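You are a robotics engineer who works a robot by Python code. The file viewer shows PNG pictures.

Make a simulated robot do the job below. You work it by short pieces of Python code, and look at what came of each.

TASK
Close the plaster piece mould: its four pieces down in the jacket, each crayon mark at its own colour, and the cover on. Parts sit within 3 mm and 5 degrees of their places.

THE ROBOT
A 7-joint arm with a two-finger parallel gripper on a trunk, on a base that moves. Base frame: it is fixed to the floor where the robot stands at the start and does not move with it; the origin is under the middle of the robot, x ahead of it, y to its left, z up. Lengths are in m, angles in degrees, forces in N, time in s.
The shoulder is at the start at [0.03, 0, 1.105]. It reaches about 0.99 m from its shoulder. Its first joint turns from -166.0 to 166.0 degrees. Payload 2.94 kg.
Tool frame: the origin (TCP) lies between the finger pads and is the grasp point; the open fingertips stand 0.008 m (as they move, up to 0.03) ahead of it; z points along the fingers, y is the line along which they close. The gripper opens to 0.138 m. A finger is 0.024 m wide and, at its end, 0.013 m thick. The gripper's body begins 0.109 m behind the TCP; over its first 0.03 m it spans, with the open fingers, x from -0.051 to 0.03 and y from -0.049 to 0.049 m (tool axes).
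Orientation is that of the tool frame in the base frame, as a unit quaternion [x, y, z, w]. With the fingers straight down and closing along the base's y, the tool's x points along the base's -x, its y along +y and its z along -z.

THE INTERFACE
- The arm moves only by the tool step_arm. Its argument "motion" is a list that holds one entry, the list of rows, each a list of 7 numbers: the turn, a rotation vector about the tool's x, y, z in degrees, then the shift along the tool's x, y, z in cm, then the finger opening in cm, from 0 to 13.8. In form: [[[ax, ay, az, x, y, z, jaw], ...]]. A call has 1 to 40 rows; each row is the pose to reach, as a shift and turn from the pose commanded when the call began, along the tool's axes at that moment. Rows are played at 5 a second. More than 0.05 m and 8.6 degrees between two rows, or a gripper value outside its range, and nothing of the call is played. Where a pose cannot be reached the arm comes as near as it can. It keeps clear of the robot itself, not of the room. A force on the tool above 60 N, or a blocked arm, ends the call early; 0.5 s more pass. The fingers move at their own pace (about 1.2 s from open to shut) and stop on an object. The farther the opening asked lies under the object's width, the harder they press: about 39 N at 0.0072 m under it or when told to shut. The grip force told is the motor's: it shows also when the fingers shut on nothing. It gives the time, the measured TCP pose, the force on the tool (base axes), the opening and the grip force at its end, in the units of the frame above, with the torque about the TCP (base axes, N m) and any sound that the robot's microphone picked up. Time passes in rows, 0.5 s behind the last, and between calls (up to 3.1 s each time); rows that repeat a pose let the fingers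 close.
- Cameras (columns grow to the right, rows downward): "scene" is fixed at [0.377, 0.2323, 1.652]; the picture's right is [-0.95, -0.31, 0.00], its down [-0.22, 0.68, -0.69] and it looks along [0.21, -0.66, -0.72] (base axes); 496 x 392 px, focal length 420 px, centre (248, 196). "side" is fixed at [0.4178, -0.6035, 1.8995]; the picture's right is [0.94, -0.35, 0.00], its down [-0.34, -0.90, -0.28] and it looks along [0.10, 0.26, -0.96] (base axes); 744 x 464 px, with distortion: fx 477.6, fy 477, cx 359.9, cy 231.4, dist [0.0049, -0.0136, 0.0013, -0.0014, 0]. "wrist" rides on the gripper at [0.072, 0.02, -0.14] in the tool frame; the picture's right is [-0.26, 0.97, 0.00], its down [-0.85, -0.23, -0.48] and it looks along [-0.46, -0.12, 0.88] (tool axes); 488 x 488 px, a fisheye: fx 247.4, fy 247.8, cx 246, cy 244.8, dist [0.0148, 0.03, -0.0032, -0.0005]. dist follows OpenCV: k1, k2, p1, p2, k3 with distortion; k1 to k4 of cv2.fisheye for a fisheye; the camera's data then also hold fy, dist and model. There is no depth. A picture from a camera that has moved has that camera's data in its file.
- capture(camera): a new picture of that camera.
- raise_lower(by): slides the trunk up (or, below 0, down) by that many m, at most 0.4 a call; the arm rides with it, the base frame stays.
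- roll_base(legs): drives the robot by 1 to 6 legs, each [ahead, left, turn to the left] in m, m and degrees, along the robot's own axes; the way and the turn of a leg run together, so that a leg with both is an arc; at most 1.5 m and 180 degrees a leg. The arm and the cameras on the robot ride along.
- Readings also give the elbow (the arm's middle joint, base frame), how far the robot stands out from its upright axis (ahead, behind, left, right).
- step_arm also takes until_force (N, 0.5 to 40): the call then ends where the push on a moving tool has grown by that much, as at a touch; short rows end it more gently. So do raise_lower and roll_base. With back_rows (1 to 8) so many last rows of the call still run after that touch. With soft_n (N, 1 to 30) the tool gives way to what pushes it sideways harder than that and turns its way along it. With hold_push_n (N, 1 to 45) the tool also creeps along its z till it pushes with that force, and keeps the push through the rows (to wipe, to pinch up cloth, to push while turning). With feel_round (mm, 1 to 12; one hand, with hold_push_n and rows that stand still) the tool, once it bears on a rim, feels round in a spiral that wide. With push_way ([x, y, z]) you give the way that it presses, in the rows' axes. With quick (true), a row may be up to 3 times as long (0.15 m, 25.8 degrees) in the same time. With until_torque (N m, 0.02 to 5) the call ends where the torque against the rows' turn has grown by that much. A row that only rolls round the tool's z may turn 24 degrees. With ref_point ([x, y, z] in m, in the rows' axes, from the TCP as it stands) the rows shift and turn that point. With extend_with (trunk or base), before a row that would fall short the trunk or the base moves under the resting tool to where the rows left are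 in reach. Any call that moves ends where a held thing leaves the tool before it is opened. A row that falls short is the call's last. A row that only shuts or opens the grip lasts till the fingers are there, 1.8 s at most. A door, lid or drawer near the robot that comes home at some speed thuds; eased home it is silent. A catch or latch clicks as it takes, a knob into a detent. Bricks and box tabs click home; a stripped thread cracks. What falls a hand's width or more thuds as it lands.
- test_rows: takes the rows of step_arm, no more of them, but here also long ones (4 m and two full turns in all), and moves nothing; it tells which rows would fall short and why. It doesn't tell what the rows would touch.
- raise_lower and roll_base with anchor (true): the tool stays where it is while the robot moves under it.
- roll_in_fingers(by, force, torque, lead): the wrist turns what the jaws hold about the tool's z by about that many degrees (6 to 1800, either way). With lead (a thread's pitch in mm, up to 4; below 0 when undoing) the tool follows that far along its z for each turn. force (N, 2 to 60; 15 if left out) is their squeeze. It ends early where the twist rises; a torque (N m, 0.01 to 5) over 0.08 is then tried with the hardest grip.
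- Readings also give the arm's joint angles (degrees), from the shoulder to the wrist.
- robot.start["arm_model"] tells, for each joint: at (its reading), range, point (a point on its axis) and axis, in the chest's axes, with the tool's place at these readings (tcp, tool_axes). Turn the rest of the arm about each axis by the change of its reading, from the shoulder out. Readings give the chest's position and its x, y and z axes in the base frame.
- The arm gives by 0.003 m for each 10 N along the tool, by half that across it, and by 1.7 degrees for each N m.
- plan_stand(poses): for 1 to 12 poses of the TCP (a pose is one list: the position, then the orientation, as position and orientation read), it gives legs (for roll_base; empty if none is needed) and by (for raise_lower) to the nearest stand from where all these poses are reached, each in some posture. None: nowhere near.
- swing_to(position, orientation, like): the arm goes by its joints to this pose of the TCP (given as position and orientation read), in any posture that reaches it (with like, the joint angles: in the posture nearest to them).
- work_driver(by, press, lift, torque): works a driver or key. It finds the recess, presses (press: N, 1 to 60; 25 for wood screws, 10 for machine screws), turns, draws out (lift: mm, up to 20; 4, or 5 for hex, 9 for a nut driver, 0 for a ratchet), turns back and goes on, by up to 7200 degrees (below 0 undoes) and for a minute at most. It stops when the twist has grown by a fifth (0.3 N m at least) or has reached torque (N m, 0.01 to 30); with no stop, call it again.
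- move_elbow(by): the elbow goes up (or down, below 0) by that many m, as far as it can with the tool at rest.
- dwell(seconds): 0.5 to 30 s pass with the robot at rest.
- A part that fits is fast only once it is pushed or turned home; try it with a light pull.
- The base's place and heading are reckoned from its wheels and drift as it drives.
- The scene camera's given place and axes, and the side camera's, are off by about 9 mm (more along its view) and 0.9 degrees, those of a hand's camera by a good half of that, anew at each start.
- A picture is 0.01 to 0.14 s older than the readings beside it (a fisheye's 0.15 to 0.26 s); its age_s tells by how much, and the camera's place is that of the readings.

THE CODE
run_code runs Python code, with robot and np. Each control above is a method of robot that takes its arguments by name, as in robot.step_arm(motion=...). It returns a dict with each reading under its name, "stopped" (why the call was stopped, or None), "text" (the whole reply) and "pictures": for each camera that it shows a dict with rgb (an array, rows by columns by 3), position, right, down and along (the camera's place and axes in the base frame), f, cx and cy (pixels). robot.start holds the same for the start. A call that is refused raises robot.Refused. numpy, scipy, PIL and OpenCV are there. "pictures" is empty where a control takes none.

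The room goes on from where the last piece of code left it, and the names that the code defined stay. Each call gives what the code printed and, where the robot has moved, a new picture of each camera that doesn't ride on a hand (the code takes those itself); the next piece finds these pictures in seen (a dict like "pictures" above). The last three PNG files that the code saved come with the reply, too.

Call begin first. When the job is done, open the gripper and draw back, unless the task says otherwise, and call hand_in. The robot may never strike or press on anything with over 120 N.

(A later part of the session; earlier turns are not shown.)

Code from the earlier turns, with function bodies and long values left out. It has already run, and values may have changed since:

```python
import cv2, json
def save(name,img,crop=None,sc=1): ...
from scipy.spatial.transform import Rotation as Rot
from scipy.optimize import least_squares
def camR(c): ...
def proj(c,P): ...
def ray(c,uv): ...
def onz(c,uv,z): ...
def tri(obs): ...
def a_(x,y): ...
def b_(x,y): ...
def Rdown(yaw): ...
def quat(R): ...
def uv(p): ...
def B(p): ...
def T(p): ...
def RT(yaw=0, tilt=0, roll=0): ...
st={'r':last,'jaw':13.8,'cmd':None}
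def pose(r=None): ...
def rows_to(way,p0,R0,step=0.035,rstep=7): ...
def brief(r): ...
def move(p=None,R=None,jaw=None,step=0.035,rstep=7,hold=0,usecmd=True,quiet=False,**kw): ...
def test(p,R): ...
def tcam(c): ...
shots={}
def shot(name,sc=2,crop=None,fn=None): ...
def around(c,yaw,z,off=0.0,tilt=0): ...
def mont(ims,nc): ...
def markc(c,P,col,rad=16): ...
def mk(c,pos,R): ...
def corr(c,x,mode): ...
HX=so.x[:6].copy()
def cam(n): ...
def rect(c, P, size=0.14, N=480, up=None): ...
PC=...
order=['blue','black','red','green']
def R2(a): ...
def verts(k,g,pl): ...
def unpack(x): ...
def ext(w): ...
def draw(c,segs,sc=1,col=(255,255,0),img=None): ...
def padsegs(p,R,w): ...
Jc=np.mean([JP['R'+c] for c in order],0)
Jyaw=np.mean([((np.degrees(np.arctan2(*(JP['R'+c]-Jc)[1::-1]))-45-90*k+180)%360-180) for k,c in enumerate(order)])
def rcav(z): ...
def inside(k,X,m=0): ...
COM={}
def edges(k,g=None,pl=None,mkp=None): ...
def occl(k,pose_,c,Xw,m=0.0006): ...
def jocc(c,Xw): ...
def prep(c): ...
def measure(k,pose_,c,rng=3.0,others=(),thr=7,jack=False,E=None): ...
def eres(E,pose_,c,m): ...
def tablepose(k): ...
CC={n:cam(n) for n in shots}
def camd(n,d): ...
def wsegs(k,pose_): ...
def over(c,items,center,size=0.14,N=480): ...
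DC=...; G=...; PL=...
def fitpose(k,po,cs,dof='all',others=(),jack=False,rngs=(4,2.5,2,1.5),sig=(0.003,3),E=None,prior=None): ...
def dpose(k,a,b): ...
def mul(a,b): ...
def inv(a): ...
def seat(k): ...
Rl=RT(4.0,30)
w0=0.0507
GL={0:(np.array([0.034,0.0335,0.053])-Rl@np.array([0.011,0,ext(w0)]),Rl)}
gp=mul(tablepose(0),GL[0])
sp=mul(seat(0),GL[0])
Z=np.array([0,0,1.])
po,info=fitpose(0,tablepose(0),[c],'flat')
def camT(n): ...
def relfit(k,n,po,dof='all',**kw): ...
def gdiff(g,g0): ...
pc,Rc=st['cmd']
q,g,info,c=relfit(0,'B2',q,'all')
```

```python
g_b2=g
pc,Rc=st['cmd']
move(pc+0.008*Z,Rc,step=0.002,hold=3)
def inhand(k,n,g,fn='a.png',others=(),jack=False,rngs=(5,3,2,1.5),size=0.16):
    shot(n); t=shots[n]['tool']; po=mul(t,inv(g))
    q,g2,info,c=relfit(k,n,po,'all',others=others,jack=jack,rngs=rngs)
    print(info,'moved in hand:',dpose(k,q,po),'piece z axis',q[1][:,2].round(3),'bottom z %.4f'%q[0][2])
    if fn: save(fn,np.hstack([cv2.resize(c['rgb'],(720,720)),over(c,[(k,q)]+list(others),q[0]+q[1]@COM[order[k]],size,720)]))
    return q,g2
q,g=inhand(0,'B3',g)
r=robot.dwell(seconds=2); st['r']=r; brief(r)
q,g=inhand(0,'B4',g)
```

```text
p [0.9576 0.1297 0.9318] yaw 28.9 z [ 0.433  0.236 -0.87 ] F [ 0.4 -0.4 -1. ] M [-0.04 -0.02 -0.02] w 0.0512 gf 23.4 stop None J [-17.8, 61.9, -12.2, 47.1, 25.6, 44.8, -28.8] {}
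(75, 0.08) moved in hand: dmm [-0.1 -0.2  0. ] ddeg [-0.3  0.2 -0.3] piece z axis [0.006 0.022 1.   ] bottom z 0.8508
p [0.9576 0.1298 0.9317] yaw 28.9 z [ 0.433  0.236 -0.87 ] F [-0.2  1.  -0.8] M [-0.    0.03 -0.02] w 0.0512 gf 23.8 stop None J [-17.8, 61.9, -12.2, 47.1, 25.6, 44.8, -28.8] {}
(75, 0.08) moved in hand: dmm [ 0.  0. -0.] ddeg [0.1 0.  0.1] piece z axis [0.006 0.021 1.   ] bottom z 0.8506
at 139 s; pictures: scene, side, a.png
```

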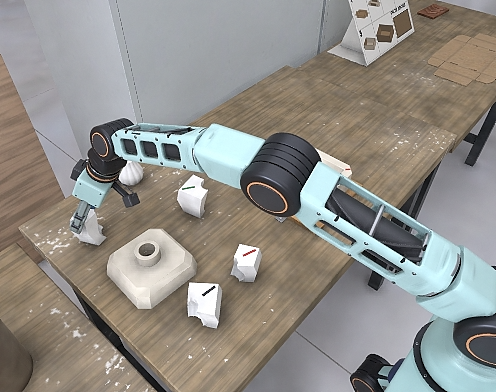

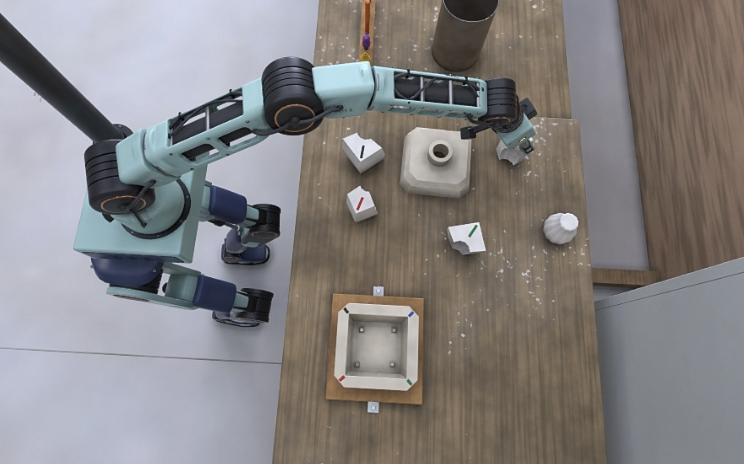

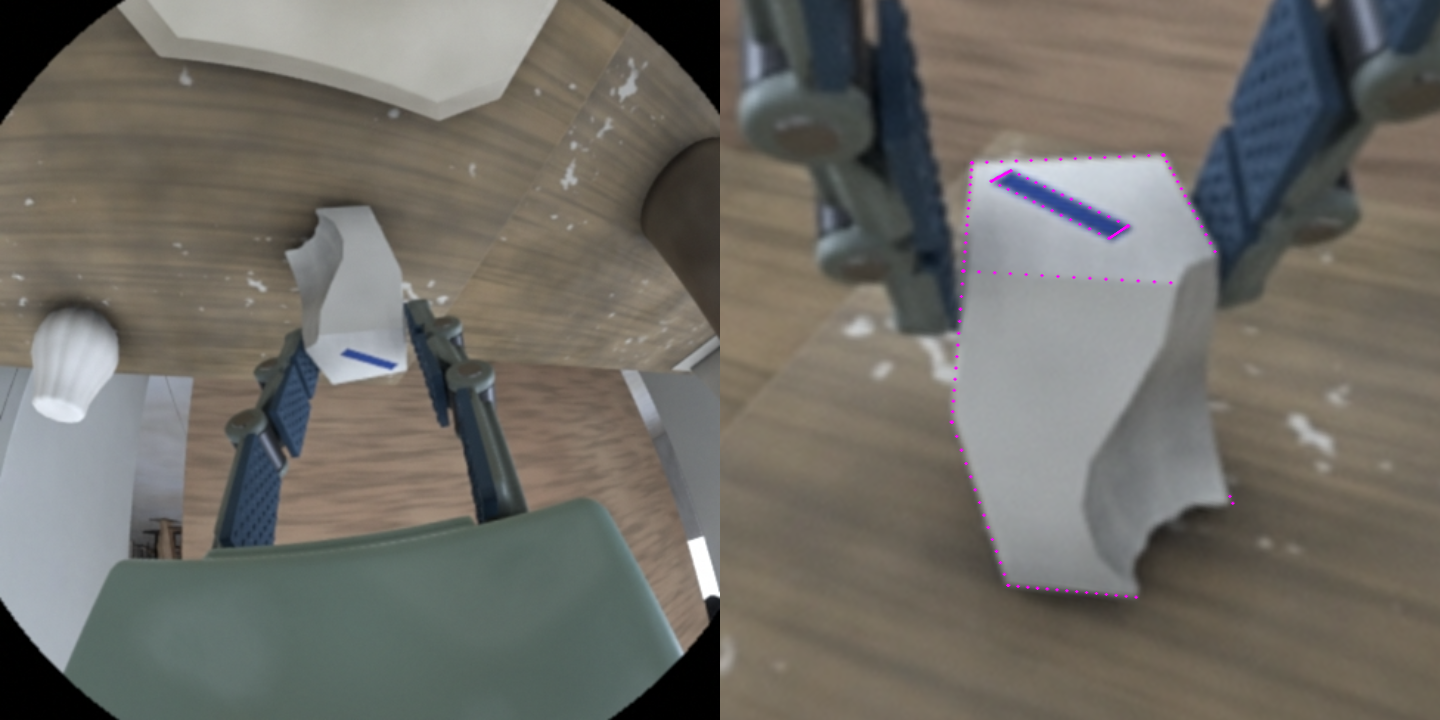

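```python
def jedges(a=0.0597,b=0.080,ch=0.0135):
    E=[]
    for k in range(4):
        R=R2(90*k)
        E+=[(R@np.array([a,-a,0]),R@np.array([a,a,0])),(R@np.array([b,-b+ch,0]),R@np.array([b,b-ch,0])),(R@np.array([b,b-ch,0]),R@np.array([b-ch,b,0]))]
    return E
# refine jacket size and pose from the earlier views
jn=['j%d'%i for i in range(1,16)]
for n in jn: prep(CC[n])
JD=np.array([0.0597,0.080,0.0135]); jp=(Jc.copy(),R2(Jyaw)); jy=Jyaw; dj=np.zeros((15,3))
for rng in (4,2.5,2):
    ms=[measure(None,jp,camd(n,d),rng,E=jedges(*JD)) for n,d in zip(jn,dj)]
    def f(x):
        E=jedges(*x[4:7]); D=x[7:].reshape(-1,3)
        return np.concatenate([eres(E,(x[:3],R2(x[3])),camd(n,d),m) for n,m,d in zip(jn,ms,D)]+[D.ravel()/0.0006])
    so=least_squares(f,np.r_[jp[0],jy,JD,dj.ravel()],loss='soft_l1',f_scale=0.4,x_scale='jac',max_nfev=10)
    jp=(so.x[:3],R2(so.x[3])); jy=so.x[3]; JD=so.x[4:7]; dj=so.x[7:].reshape(-1,3)
    print(so.x[:7],np.median(abs(so.fun)),len(so.fun))
pc,Rc=st['cmd']
move(pc+0.105*Z,Rc,step=0.012)
sp=mul(seat(0),g)
move(sp[0]+np.array([-0.004,-0.004,0.075]),sp[1],step=0.02,rstep=3,hold=2)
q,g=inhand(0,'B5',g)
```

```text
[ 0.655  -0.3415  0.9211 -0.4481  0.06    0.0821  0.0205] 0.14138030996758708 4938
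[ 0.655  -0.3415  0.9211 -0.4488  0.06    0.0821  0.0206] 0.14689947410745297 5000
[ 0.655  -0.3415  0.9211 -0.4496  0.06    0.0821  0.0205] 0.1456247271513646 4969
p [0.9571 0.1292 1.0354] yaw 28.9 z [ 0.433  0.236 -0.87 ] F [ 0.3  0.  -1. ] M [-0.02  0.01  0.  ] w 0.0512 gf 23.1 stop None J [-17.3, 58.3, -13.6, 36.9, 23.0, 58.0, -23.9] {}
p [ 0.6805 -0.3116  1.0349] yaw 5.2 z [ 0.506  0.052 -0.861] F [-0.2 -0.4 -1.2] M [0.   0.02 0.05] w 0.0512 gf 23.1 stop None J [18.4, 16.8, -17.8, 108.8, 41.7, 38.5, -69.6] {}
(76, 0.08) moved in hand: dmm [-0.1  0.1  0. ] ddeg [ 0. -0. -0.] piece z axis [-0.003  0.004  1.   ] bottom z 0.9529
at 147 s; pictures: scene, side, a.png
```

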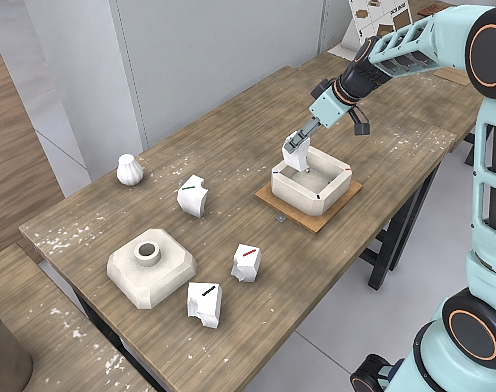

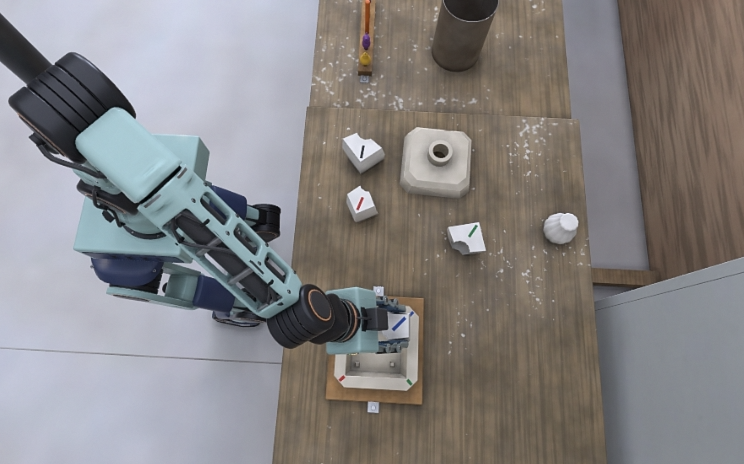

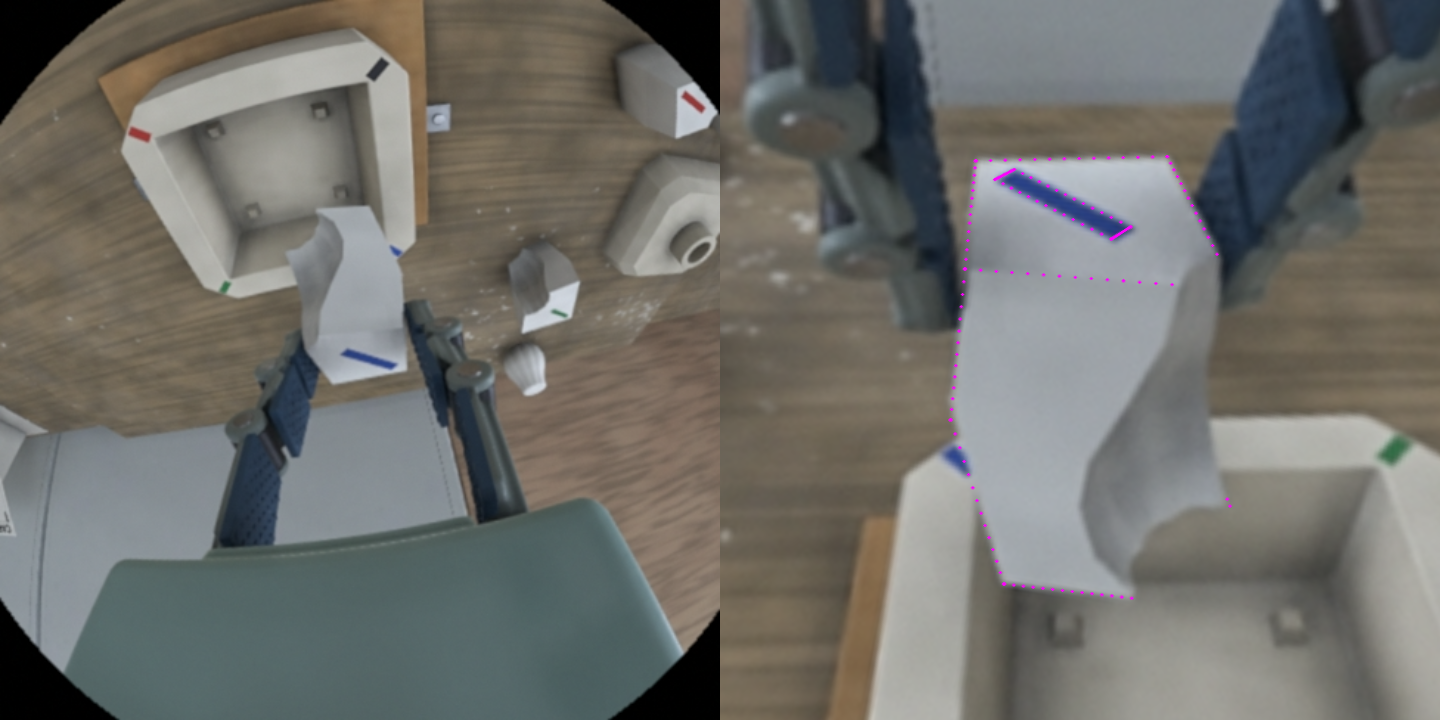

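```python
Jc=jp[0].copy(); Jyaw=float(jy); JE=jedges(*JD)
def seat(k,J=None):
    J=J or (Jc,R2(Jyaw)); return mul(J,(R2(90*k)@np.array([-0.0005,-0.0005,-0.0444]),R2(90*k)))
def both(k,n,g,placed=(),fn='a.png',refit=True):
    shot(n); c=camT(n); t=c['tool']; po=mul(t,inv(g)); oth=[(j,seat(j)) for j in placed]
    q,info=fitpose(k,po,[c],'all',others=oth,jack=True,rngs=(3,2,1.5),sig=(0.001,1.0)) if refit else (po,None)
    J,ji=fitpose(None,(Jc,R2(Jyaw)),[c],'lev',others=oth+[(k,q)],E=JE,rngs=(4,2.5,2))
    s_=seat(k,J); c0=COM[order[k]]*[1,1,0]
    err=q[0]+q[1]@c0-s_[0]-s_[1]@c0; er=Rot.from_matrix(q[1]@s_[1].T).as_rotvec(degrees=True)
    print('piece',info,'in hand',dpose(k,q,po),'| jacket',ji,dpose(None,J,(Jc,R2(Jyaw))))
    print('  foot minus seat mm',(err*1000).round(1),'deg',er.round(1))
    if fn:
        img=over(c,[(k,q)]+[(j,seat(j,J)) for j in placed],Jc,0.2,800); rc=rect(c,Jc,0.2,800)
        for a,b in JE:
            for qq in proj(rc,np.linspace(a,b,20)@J[1].T+J[0]): cv2.circle(img,tuple(np.round(qq*16).astype(int).tolist()),16,(0,255,0),-1,cv2.LINE_AA,4)
        save(fn,np.hstack([cv2.resize(c['rgb'],(800,800)),img]))
    return q,mul(inv(q),t),err,er
sp=mul(seat(0),g)
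move(sp[0]+np.array([-0.002,-0.002,0.045]),sp[1],step=0.01)
move(sp[0]+np.array([-0.001,-0.001,0.014]),sp[1],step=0.003,until_force=4,hold=2)
q,g1,err,er=both(0,'B6',g)
```

```text
p [ 0.6839 -0.311   1.0041] yaw 5.2 z [ 0.506  0.052 -0.861] F [ 0.5  0.3 -2.2] M [-0.    0.01 -0.02] w 0.0512 gf 23.4 stop None J [20.1, 19.5, -15.7, 110.5, 45.9, 35.0, -74.4] {}
p [ 0.6845 -0.3103  0.9747] yaw 5.2 z [ 0.506  0.052 -0.861] F [ 0.2  0.1 -2.6] M [ 0.01 -0.01  0.01] w 0.0512 gf 22.9 stop None J [22.3, 22.2, -13.0, 112.3, 50.7, 31.5, -80.0] {}
piece (86, 0.09) in hand dmm [-0.1 -0.1  0.1] ddeg [-0.4  0.1 -0.1] | jacket (257, 0.26) dmm [ 1.5 -0.5  1.8] ddeg [ 0.   0.  -0.2]
  foot minus seat mm [-0.1 -0.7 14.3] deg [-0.6 -0.1  0.3]
at 151 s; pictures: scene, side, a.png
```

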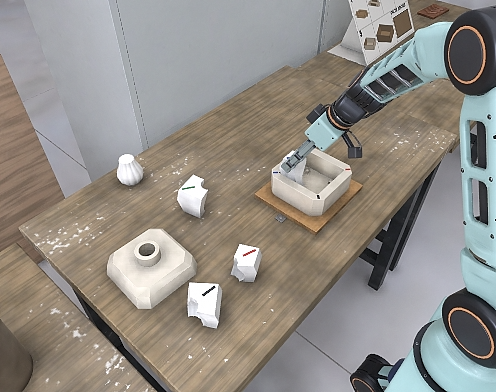

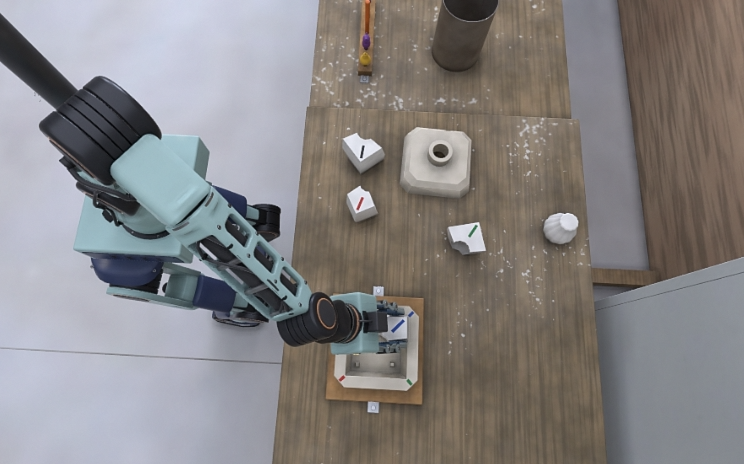

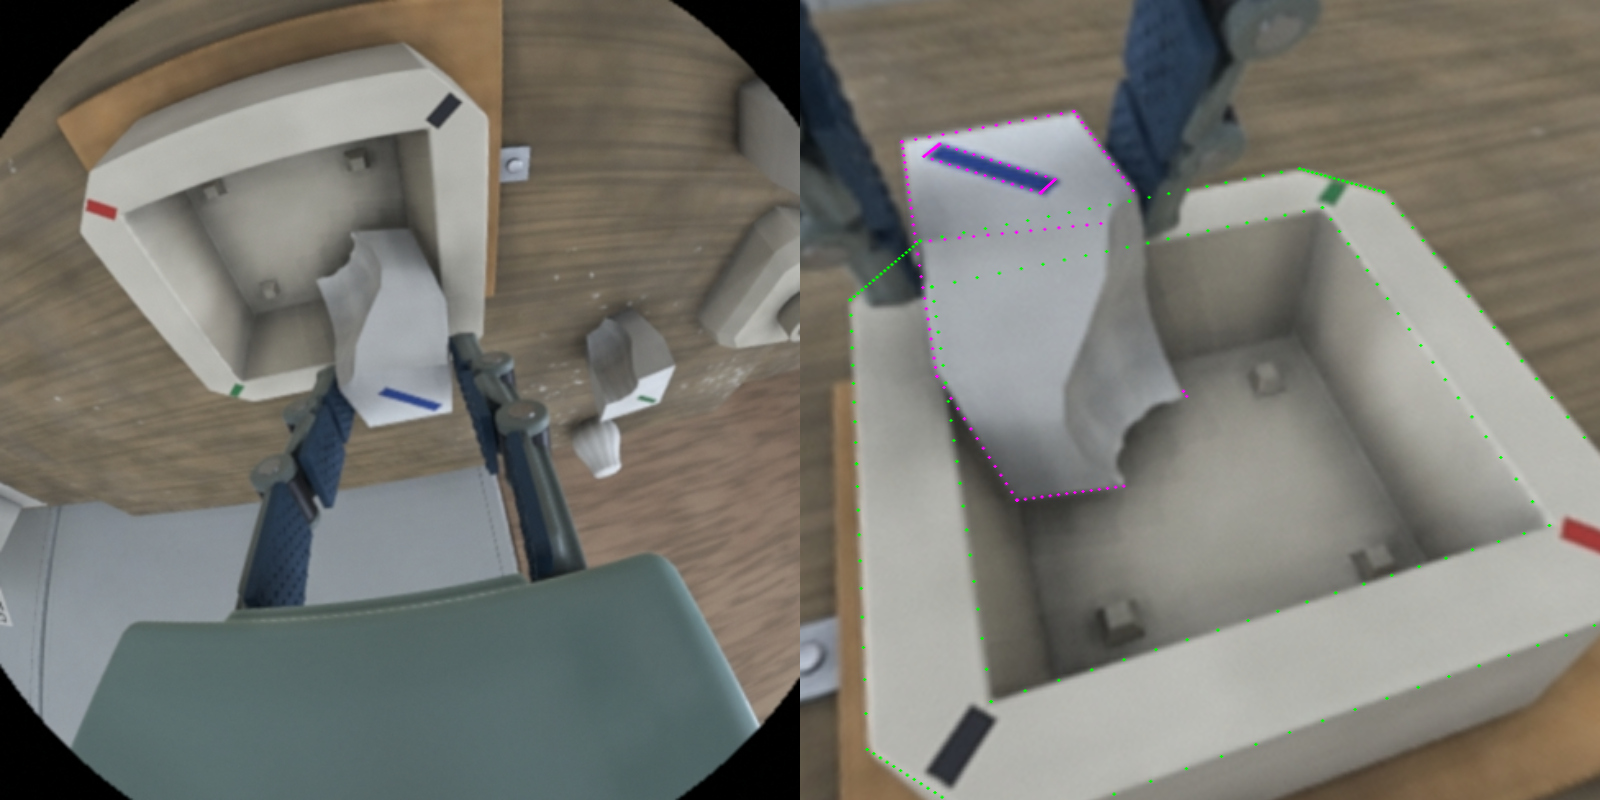

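```python
pc,Rc=st['cmd']
move(pc+np.array([0,0.0004,-0.006]),Rc,step=0.002,until_force=4)
pc,Rc=st['cmd']
move(pc+np.array([0,0,-0.012]),Rc,step=0.0007,until_force=4)
q,g1,err,er=both(0,'B7',g1)
```

```text
p [ 0.6831 -0.312   0.9664] yaw 5.2 z [ 0.506  0.052 -0.861] F [-0.8  0.2 -1.3] M [-0.02 -0.01 -0.02] w 0.0512 gf 23.6 stop None J [22.7, 22.8, -12.6, 112.4, 51.6, 30.9, -80.9] {}
p [ 0.6823 -0.3105  0.9615] yaw 5.3 z [ 0.503  0.052 -0.863] F [-0.1  0.8 -1.2] M [ 0.03  0.03 -0.07] w 0.0512 gf 23.1 stop stopped in row 15: the force on the tool changed by as much as was asked; the commanded pose now lies on the row's line, as far along as the tool got J [23.3, 23.5, -11.9, 112.8, 52.7, 30.2, -82.3] {}
   !!  ['time: 155.9', 'position: [0.5003, -0.5582, 0.9615]'] err [ 0.0002 -0.0002  0.0068]
piece (67, 0.12) in hand dmm [ 0.  -0.2 -0.3] ddeg [-0.2  0.9  0. ] | jacket (263, 0.28) dmm [-0.3 -0.3  1.5] ddeg [ 0.   0.  -0.1]
  foot minus seat mm [-1.3 -1.5  1.1] deg [-0.9  1.   0.4]
at 156 s; pictures: scene, side, a.png
```

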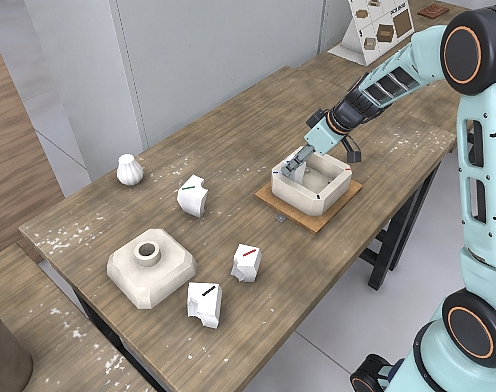

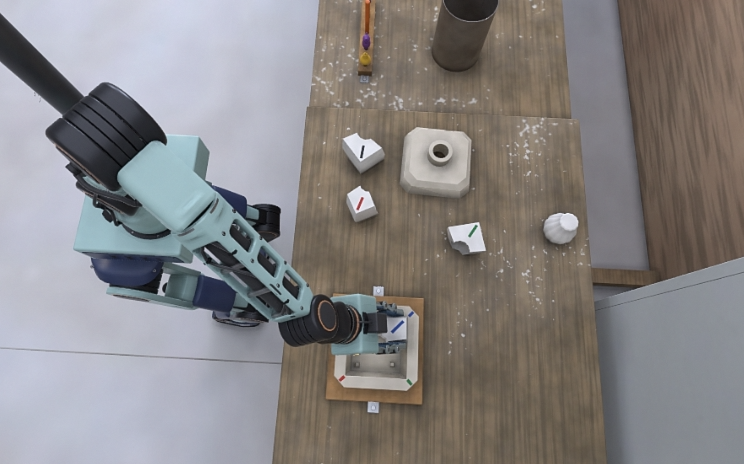

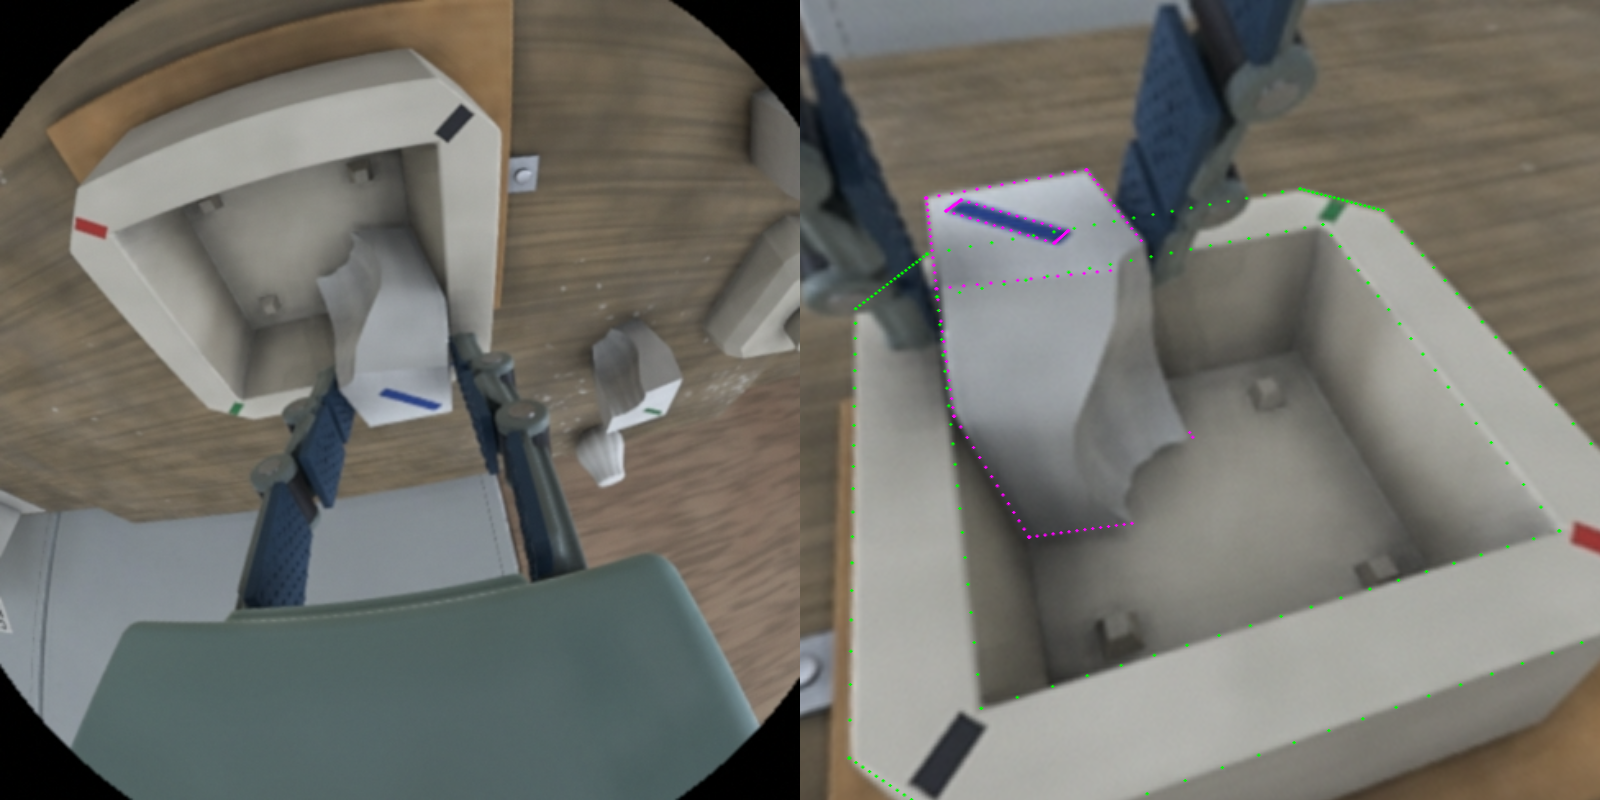

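```python
move(jaw=6.6,hold=3)
pc,Rc=st['cmd']
move(pc+0.05*Z,Rc,step=0.01)
def survey(tag,placed,yaws=(0,-60,-130,60),z=1.0,fn='a.png'):
    ns=[]
    for i,y in enumerate(yaws):
        p,R=around(Jc,y,z,0.0,5)
        move(p,R,jaw=11.0,hold=2,quiet=True); shot(tag+str(i)); ns.append(tag+str(i))
    return ns,measure_all(ns,placed,fn)
def measure_all(ns,placed,fn='a.png',init=None):
    cs=[]
    for n in ns:
        c=cam(n)
        J,ji=fitpose(None,(Jc,R2(Jyaw)),[c],'lev',others=[(j,seat(j)) for j in placed],E=JE,rngs=(4,2.5,2))
        Tf=mul((Jc,R2(Jyaw)),inv(J)); c2=mk(c,Tf[0]+Tf[1]@c['position'],Tf[1]@camR(c)); cs.append(c2)
    res={j:(init or {}).get(j,seat(j)) for j in placed}
    for k in placed:
        q,info=fitpose(k,res[k],cs,'all',others=[(j,res[j]) for j in placed if j!=k],jack=True,rngs=(4,3,2,1.5),sig=(0.005,5))
        res[k]=q; print(order[k],info,dpose(k,q,seat(k)),' local',(seat(k)[1].T@(q[0]+q[1]@COM[order[k]]-seat(k)[0]-seat(k)[1]@COM[order[k]])*1000).round(1))
    if fn:
        save(fn,mont([over(c,list(res.items()),Jc,0.19,640) for c in cs],2))
        save('b.png',mont([rect(c,Jc,0.19,640)['rgb'] for c in cs],2))
    return res
ns,res=survey('SA',[0])
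```

```text
p [ 0.6826 -0.3108  0.961 ] yaw 5.3 z [ 0.503  0.052 -0.863] F [ 0.6 -0.1  0.4] M [0.03 0.03 0.01] w 0.0661 gf 0.1 stop None J [23.4, 23.6, -11.8, 112.7, 52.8, 30.1, -82.4] {}
p [ 0.6817 -0.3107  1.0104] yaw 5.2 z [ 0.507  0.051 -0.861] F [-0.7 -0.1  0.8] M [ 0.02 -0.04 -0.01] w 0.0665 gf 0.0 stop None J [20.1, 18.9, -15.5, 110.2, 44.6, 35.5, -72.9] {}
blue (429, 0.29) dmm [-0.4 -0.1 -0.5] ddeg [ 0.2 -0.4  0.5]  local [-0.4 -0.1 -0.5]
at 169 s; pictures: scene, side, a.png, b.png
```

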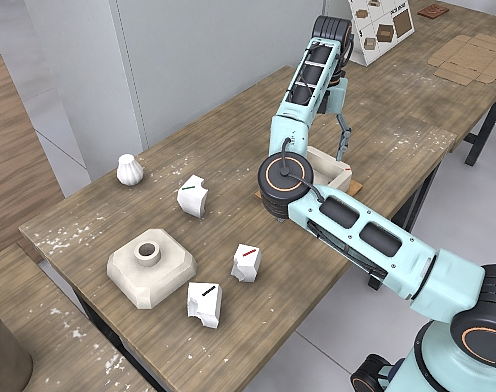

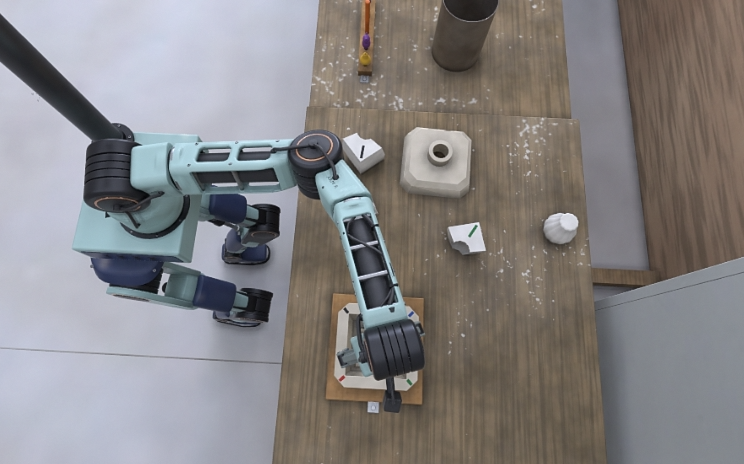

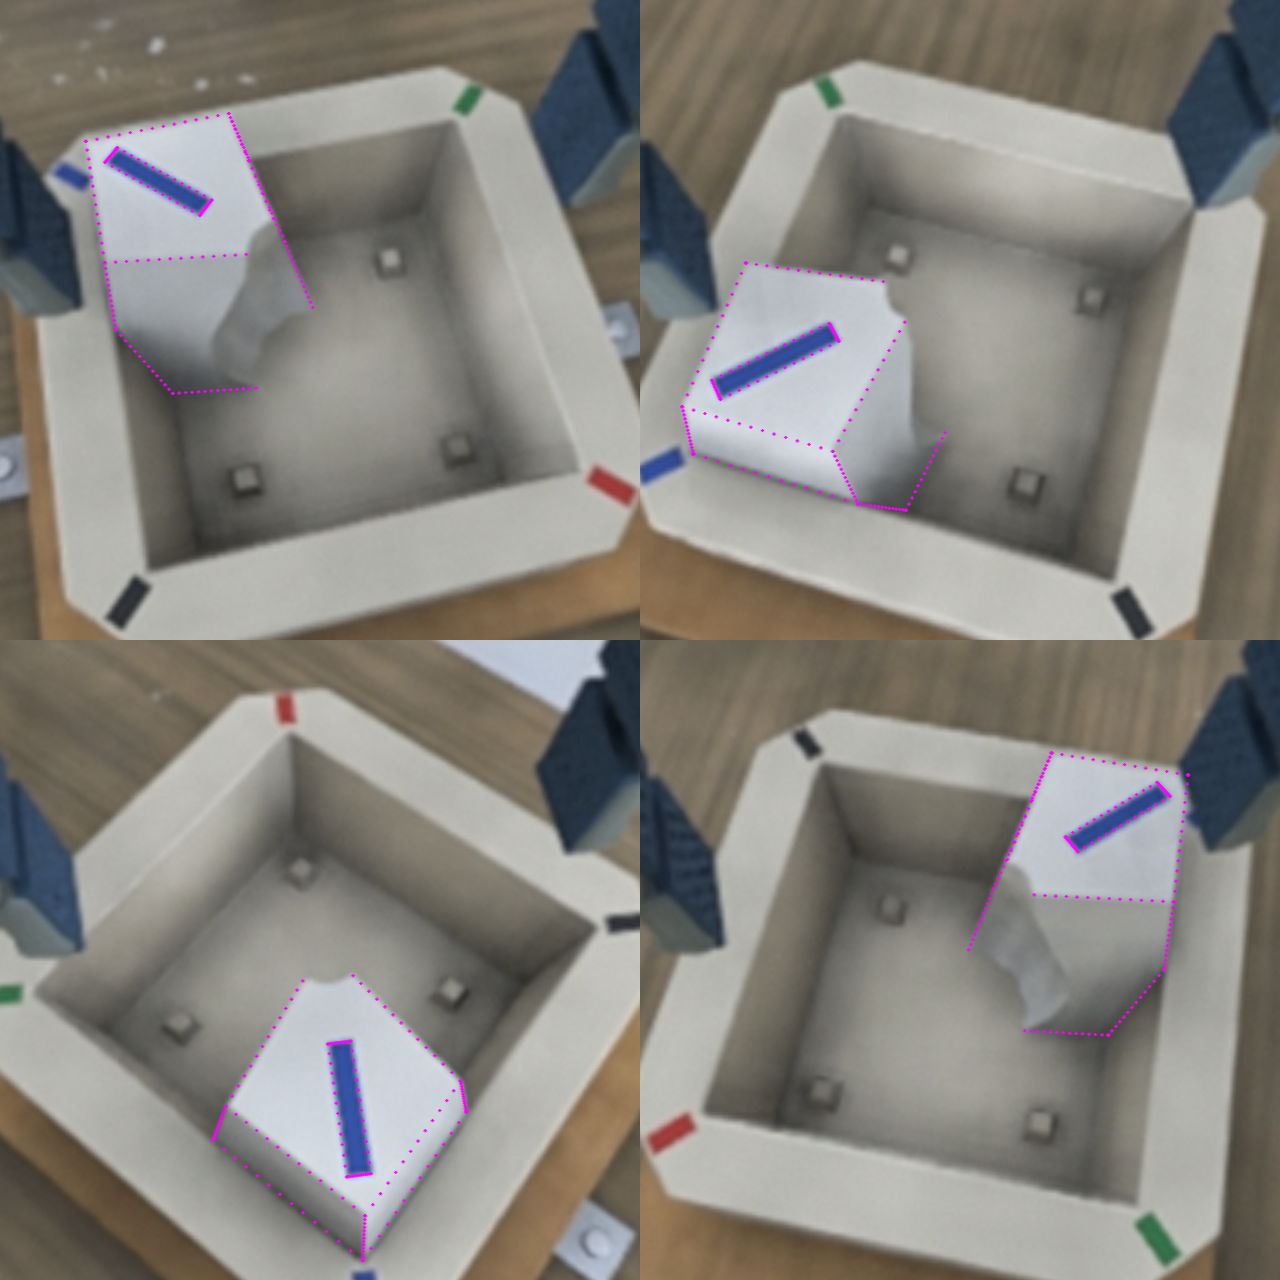

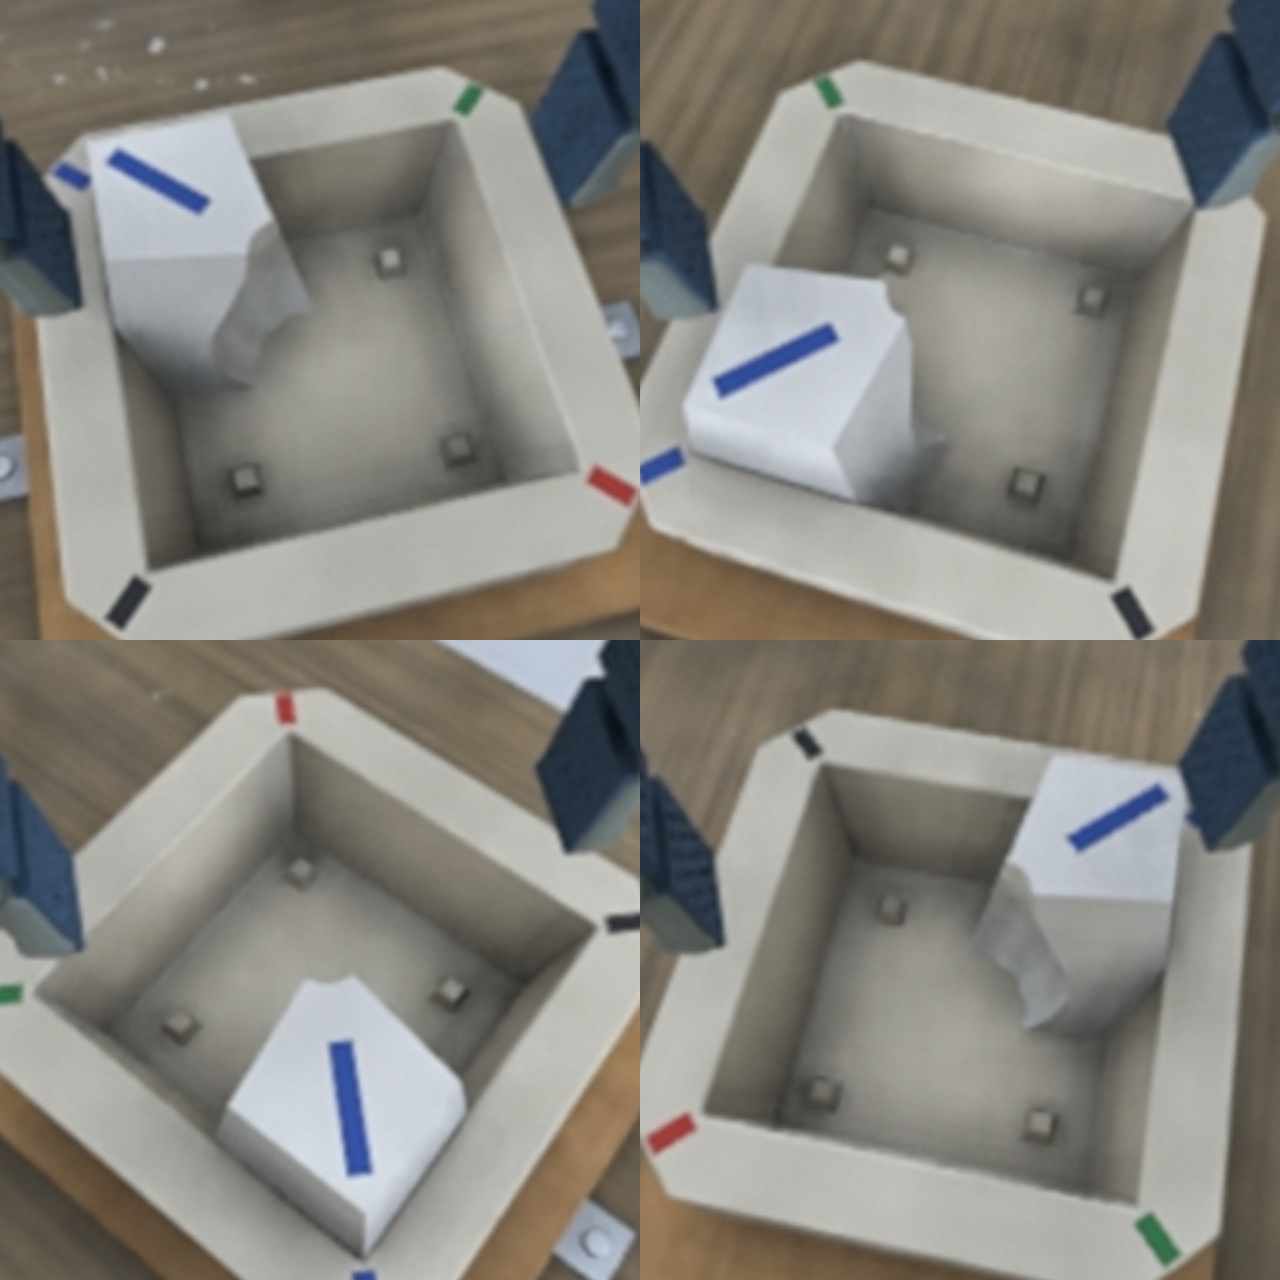

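```python
def onplane(c,q,p0,n):
    d=ray(c,q); return c['position']+d*(((p0-c['position'])@n)/(d@n))[:,None]
c=camd('b2',DC['b2']); rc=rect(cam('b2'),PC['blue']); rc['position']=c['position']
po=tablepose(0); v=verts(0,G,PL); nB=np.cross(v['Bm']-v['Bt'],v['Bit']-v['Bt'])
X=onplane(rc,np.array([(302,635),(303,650),(297,672),(285,695),(268,722),(254,750),(247,780),(252,805),(265,820),(286,830)])%480,po[0]+po[1]@v['Bt'],po[1]@nB)
X=(X-po[0])@po[1]; print(np.c_[X[:,2],np.hypot(X[:,0],X[:,1])]*1000)
def facegrasp(k,yB,zc,yawl_sign=-1):
    o,s_,t=PL[(k+1)%4]; a=np.degrees(np.arctan(t))/2; d=np.array([np.cos(np.radians(a)),np.sin(np.radians(a)),0])
    pB=np.array([-(o+s_*zc+t*yB-G[7]),yB,zc]); xo=np.interp(zc,[G[1],G[0]],[G[3],G[4]])
    w=(xo-pB[0])/d[0]; mid=pB+d*w/2; n=np.array([-d[1],d[0],0])
    return (mid-np.sign(t)*0.011*n+Z*ext(w),RT(a+90*yawl_sign)),w
GL[1],w1=facegrasp(1,0.033,0.054); print(GL[1][0],w1)
gp=mul(tablepose(1),GL[1]); print(gp[0])
move([0.64,-0.15,1.04],RT(90),jaw=9.0)
print(test(gp[0]+0.06*Z,gp[1]),test(*gp))
move(gp[0]+0.09*Z,gp[1])
move(gp[0]+0.045*Z,gp[1],hold=2)
shot('K0')
q,g,info,c=relfit(1,'K0',tablepose(1),'flat'); print(info,dpose(1,q,tablepose(1)),gdiff(g,GL[1]))
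save('a.png',np.hstack([cv2.resize(c['rgb'],(720,720)),over(c,[(1,q)],PC['black'],0.16,720)]))
```

```text
[[77.8131 21.04  ]
 [72.8288 20.3889]
 [65.486  21.4656]
 [57.6683 24.3691]
 [48.1543 28.9526]
 [37.6003 33.0192]
 [25.2368 35.2956]
 [13.7452 33.9795]
 [ 5.9711 29.9989]
 [-0.082  23.3273]]
[0.0287 0.0253 0.0817] 0.06286852687946946
[0.606  0.0966 0.9222]
p [ 0.4953 -0.2428  1.0383] yaw 144.2 z [ 0.002 -0.002 -1.   ] F [1.3 0.6 0.5] M [-0.01 -0.    0.  ] w 0.0899 gf 0.0 stop None J [-40.3, 66.1, -112.0, 121.1, 58.3, 94.8, 128.4] {}
   !!  ['time: 170.9', 'position: [0.3562, -0.4212, 1.0383]'] err [-0.1447 -0.0928 -0.0017]
would fall short: row 1 (row 1: joint 6, 7 at its end (1 is at the shoulder); short by 0.089 m and 2.0 degrees; another posture of the arm reaches the last pose; with extend_with the robot looks for a place from which the rows are in reach) would fall short: row 1 (row 1: joint 6, 7 at its end (1 is at the shoulder); short by 0.093 m and 3.0 degrees; another posture of the arm reaches the last pose; with extend_with the robot looks for a place from which the rows are in reach)
p [0.5784 0.014  1.0164] yaw 136.3 z [-0.002  0.002 -1.   ] F [-1.1  0.4 -0.4] M [0.   0.02 0.01] w 0.0899 gf 0.0 stop None J [-66.2, 89.0, -118.0, 113.6, 77.1, 115.2, 172.5] {}
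   !!  ['time: 173.4', 'position: [0.5354, -0.2193, 1.0164]'] err [-0.0276 -0.0826  0.0042]
p [0.5772 0.0148 1.0161] yaw 136.3 z [-0.002  0.002 -1.   ] F [-0.6 -0.3  0.6] M [-0.01 -0.01 -0.01] w 0.0899 gf 0.1 stop None J [-66.3, 89.0, -117.9, 113.6, 77.2, 115.2, 172.8] {}
   !!  ['time: 173.8', 'position: [0.5346, -0.2181, 1.0161]'] err [-0.0288 -0.0818  0.0489]
(167, 0.14) dmm [-1.1  0.5  0. ] ddeg [0.  0.  0.2] tool in piece frame: dmm [72.4 47.9 93.9] ddeg [-0.2  0.   2.5]
at 174 s; pictures: scene, side, a.png
```

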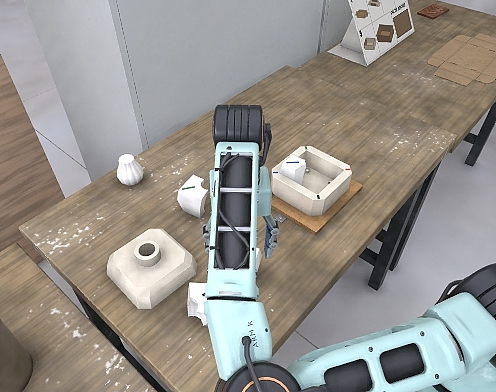

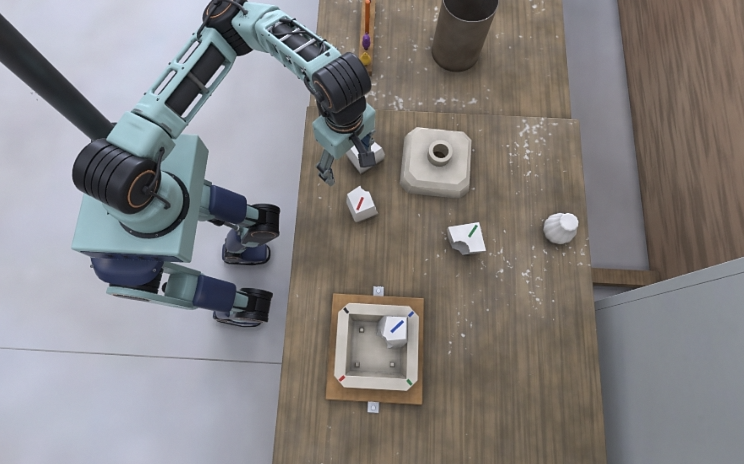

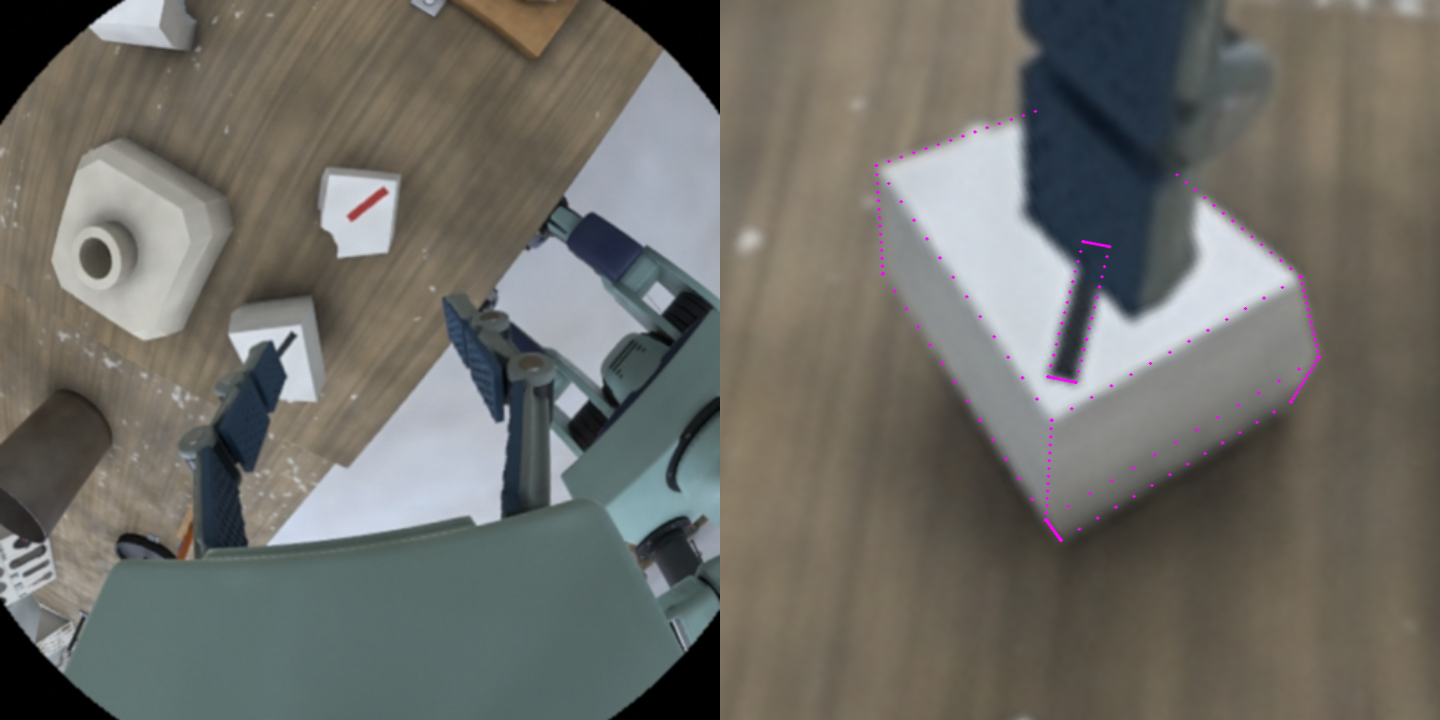

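```python
_move=move
def move(*a,**k):
    r=_move(*a,**k)
    if st['cmd'] is None and 'until_force' not in k and 'hold_push_n' not in k and 'soft_n' not in k: raise RuntimeError('fell short: '+r['text'][:600])
    return r
move([0.58,-0.03,1.04],RT(-170))
move([0.60,-0.05,1.04],RT(-90))
move([0.60,-0.05,1.04],RT(0))
r=robot.move_elbow(by=0.35); st['r']=r; brief(r); print(r['elbow'], r['trunk travel left (down, up)'], r["joints allow a turn about the tool's z of"])
st['cmd']=None
```

```text
p [ 0.5798 -0.0301  1.0399] yaw -169.8 z [ 0.001  0.004 -1.   ] F [-0.3 -0.3  0.8] M [ 0.01 -0.03  0.01] w 0.0899 gf 0.1 stop None J [-69.4, 65.1, -106.3, 112.7, 61.1, 94.3, 121.2] {}
p [ 0.5988 -0.0495  1.0403] yaw -89.5 z [ 0.003  0.005 -1.   ] F [0.5 0.6 0. ] M [ 0.01  0.03 -0.01] w 0.0899 gf 0.1 stop None J [-67.5, 50.0, -94.9, 109.5, 50.9, 81.3, 48.2] {}
p [ 0.6003 -0.0491  1.0409] yaw 0.1 z [-0.004  0.001 -1.   ] F [-0.  -0.2  0. ] M [ 0.03 -0.04  0.03] w 0.0899 gf 0.0 stop None J [-65.7, 30.9, -79.1, 109.0, 33.1, 68.5, -26.0] {}
p [ 0.6002 -0.0492  1.0409] yaw 0.0 z [-0.001  0.004 -1.   ] F [ 0.4  0.2 -0.8] M [-0.   -0.02  0.02] w 0.0899 gf 0.0 stop None J [-48.7, 16.1, -51.3, 109.1, 14.5, 61.6, -9.0] {}
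Traceback (most recent call last):
  File "code30", line 10, in <module>
    r=robot.move_elbow(by=0.35); st['r']=r; brief(r); print(r['elbow'], r['trunk travel left (down, up)'], r["joints allow a turn about the tool's z of"])
                                                                                                           ~^^^^^^^^^^^^^^^^^^^^^^^^^^^^^^^^^^^^^^^^^^^^^
KeyError: "joints allow a turn about the tool's z of"
at 183 s; pictures: scene, side
```

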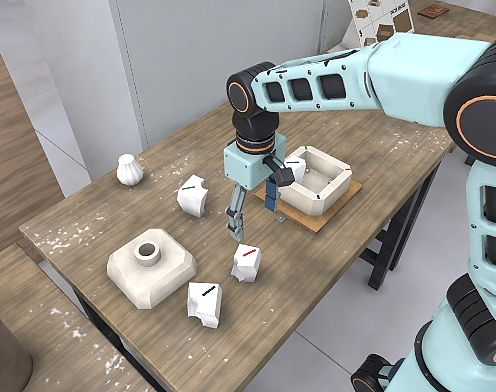

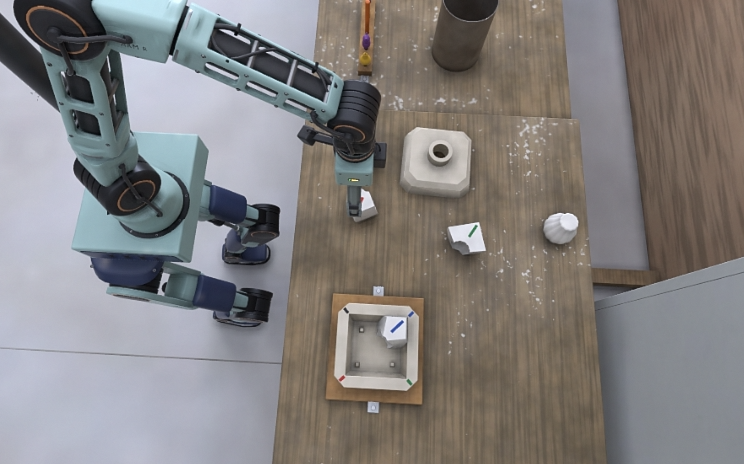

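```python
r=robot.move_elbow(by=0.1); st['r']=r; brief(r); st['cmd']=None
move([0.60,0.03,1.03],RT(70))
print(test(gp[0]+0.06*Z,gp[1]),test(*gp))
move(gp[0]+0.09*Z,gp[1])
move(gp[0]+0.045*Z,gp[1],hold=2)
shot('K0')
q,g,info,c=relfit(1,'K0',tablepose(1),'flat'); print(info,dpose(1,q,tablepose(1)),gdiff(g,GL[1]))
save('a.png',np.hstack([cv2.resize(c['rgb'],(720,720)),over(c,[(1,q)],PC['black'],0.16,720)]))
```

```text
p [ 0.6001 -0.0489  1.0407] yaw 0.1 z [-0.001  0.004 -1.   ] F [0.4 0.1 0.3] M [-0.02 -0.01  0.  ] w 0.0899 gf 0.0 stop None J [-31.7, 12.4, -30.7, 109.2, 7.5, 60.4, -2.7] {}
p [0.5992 0.0298 1.0299] yaw 70.2 z [ 0.003 -0.003 -1.   ] F [-0.6 -0.7 -0.1] M [-0.01  0.01  0.04] w 0.0899 gf 0.1 stop None J [-29.3, 13.8, -16.3, 108.0, 4.4, 58.7, -59.6] {}
every row is in reach every row is in reach
p [0.6051 0.0944 1.012 ] yaw 133.8 z [ 0.004 -0.003 -1.   ] F [0.6 0.5 0. ] M [-0.01 -0.06  0.01] w 0.0899 gf 0.1 stop None J [-25.3, 18.4, -2.8, 104.0, 0.9, 57.6, -112.1] {}
p [0.606  0.097  0.9679] yaw 133.6 z [ 0.004 -0.003 -1.   ] F [-0.2  0.1 -0.6] M [-0.01  0.01 -0.03] w 0.0899 gf 0.0 stop None J [-24.9, 22.0, -2.3, 107.0, 1.0, 51.0, -112.0] {}
(150, 0.28) dmm [0.2 1.1 0. ] ddeg [ 0.   0.  -0.1] tool in piece frame: dmm [ 0.6  0.3 45.7] ddeg [0.2 0.1 0.1]
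at 190 s; pictures: scene, side, a.png
```

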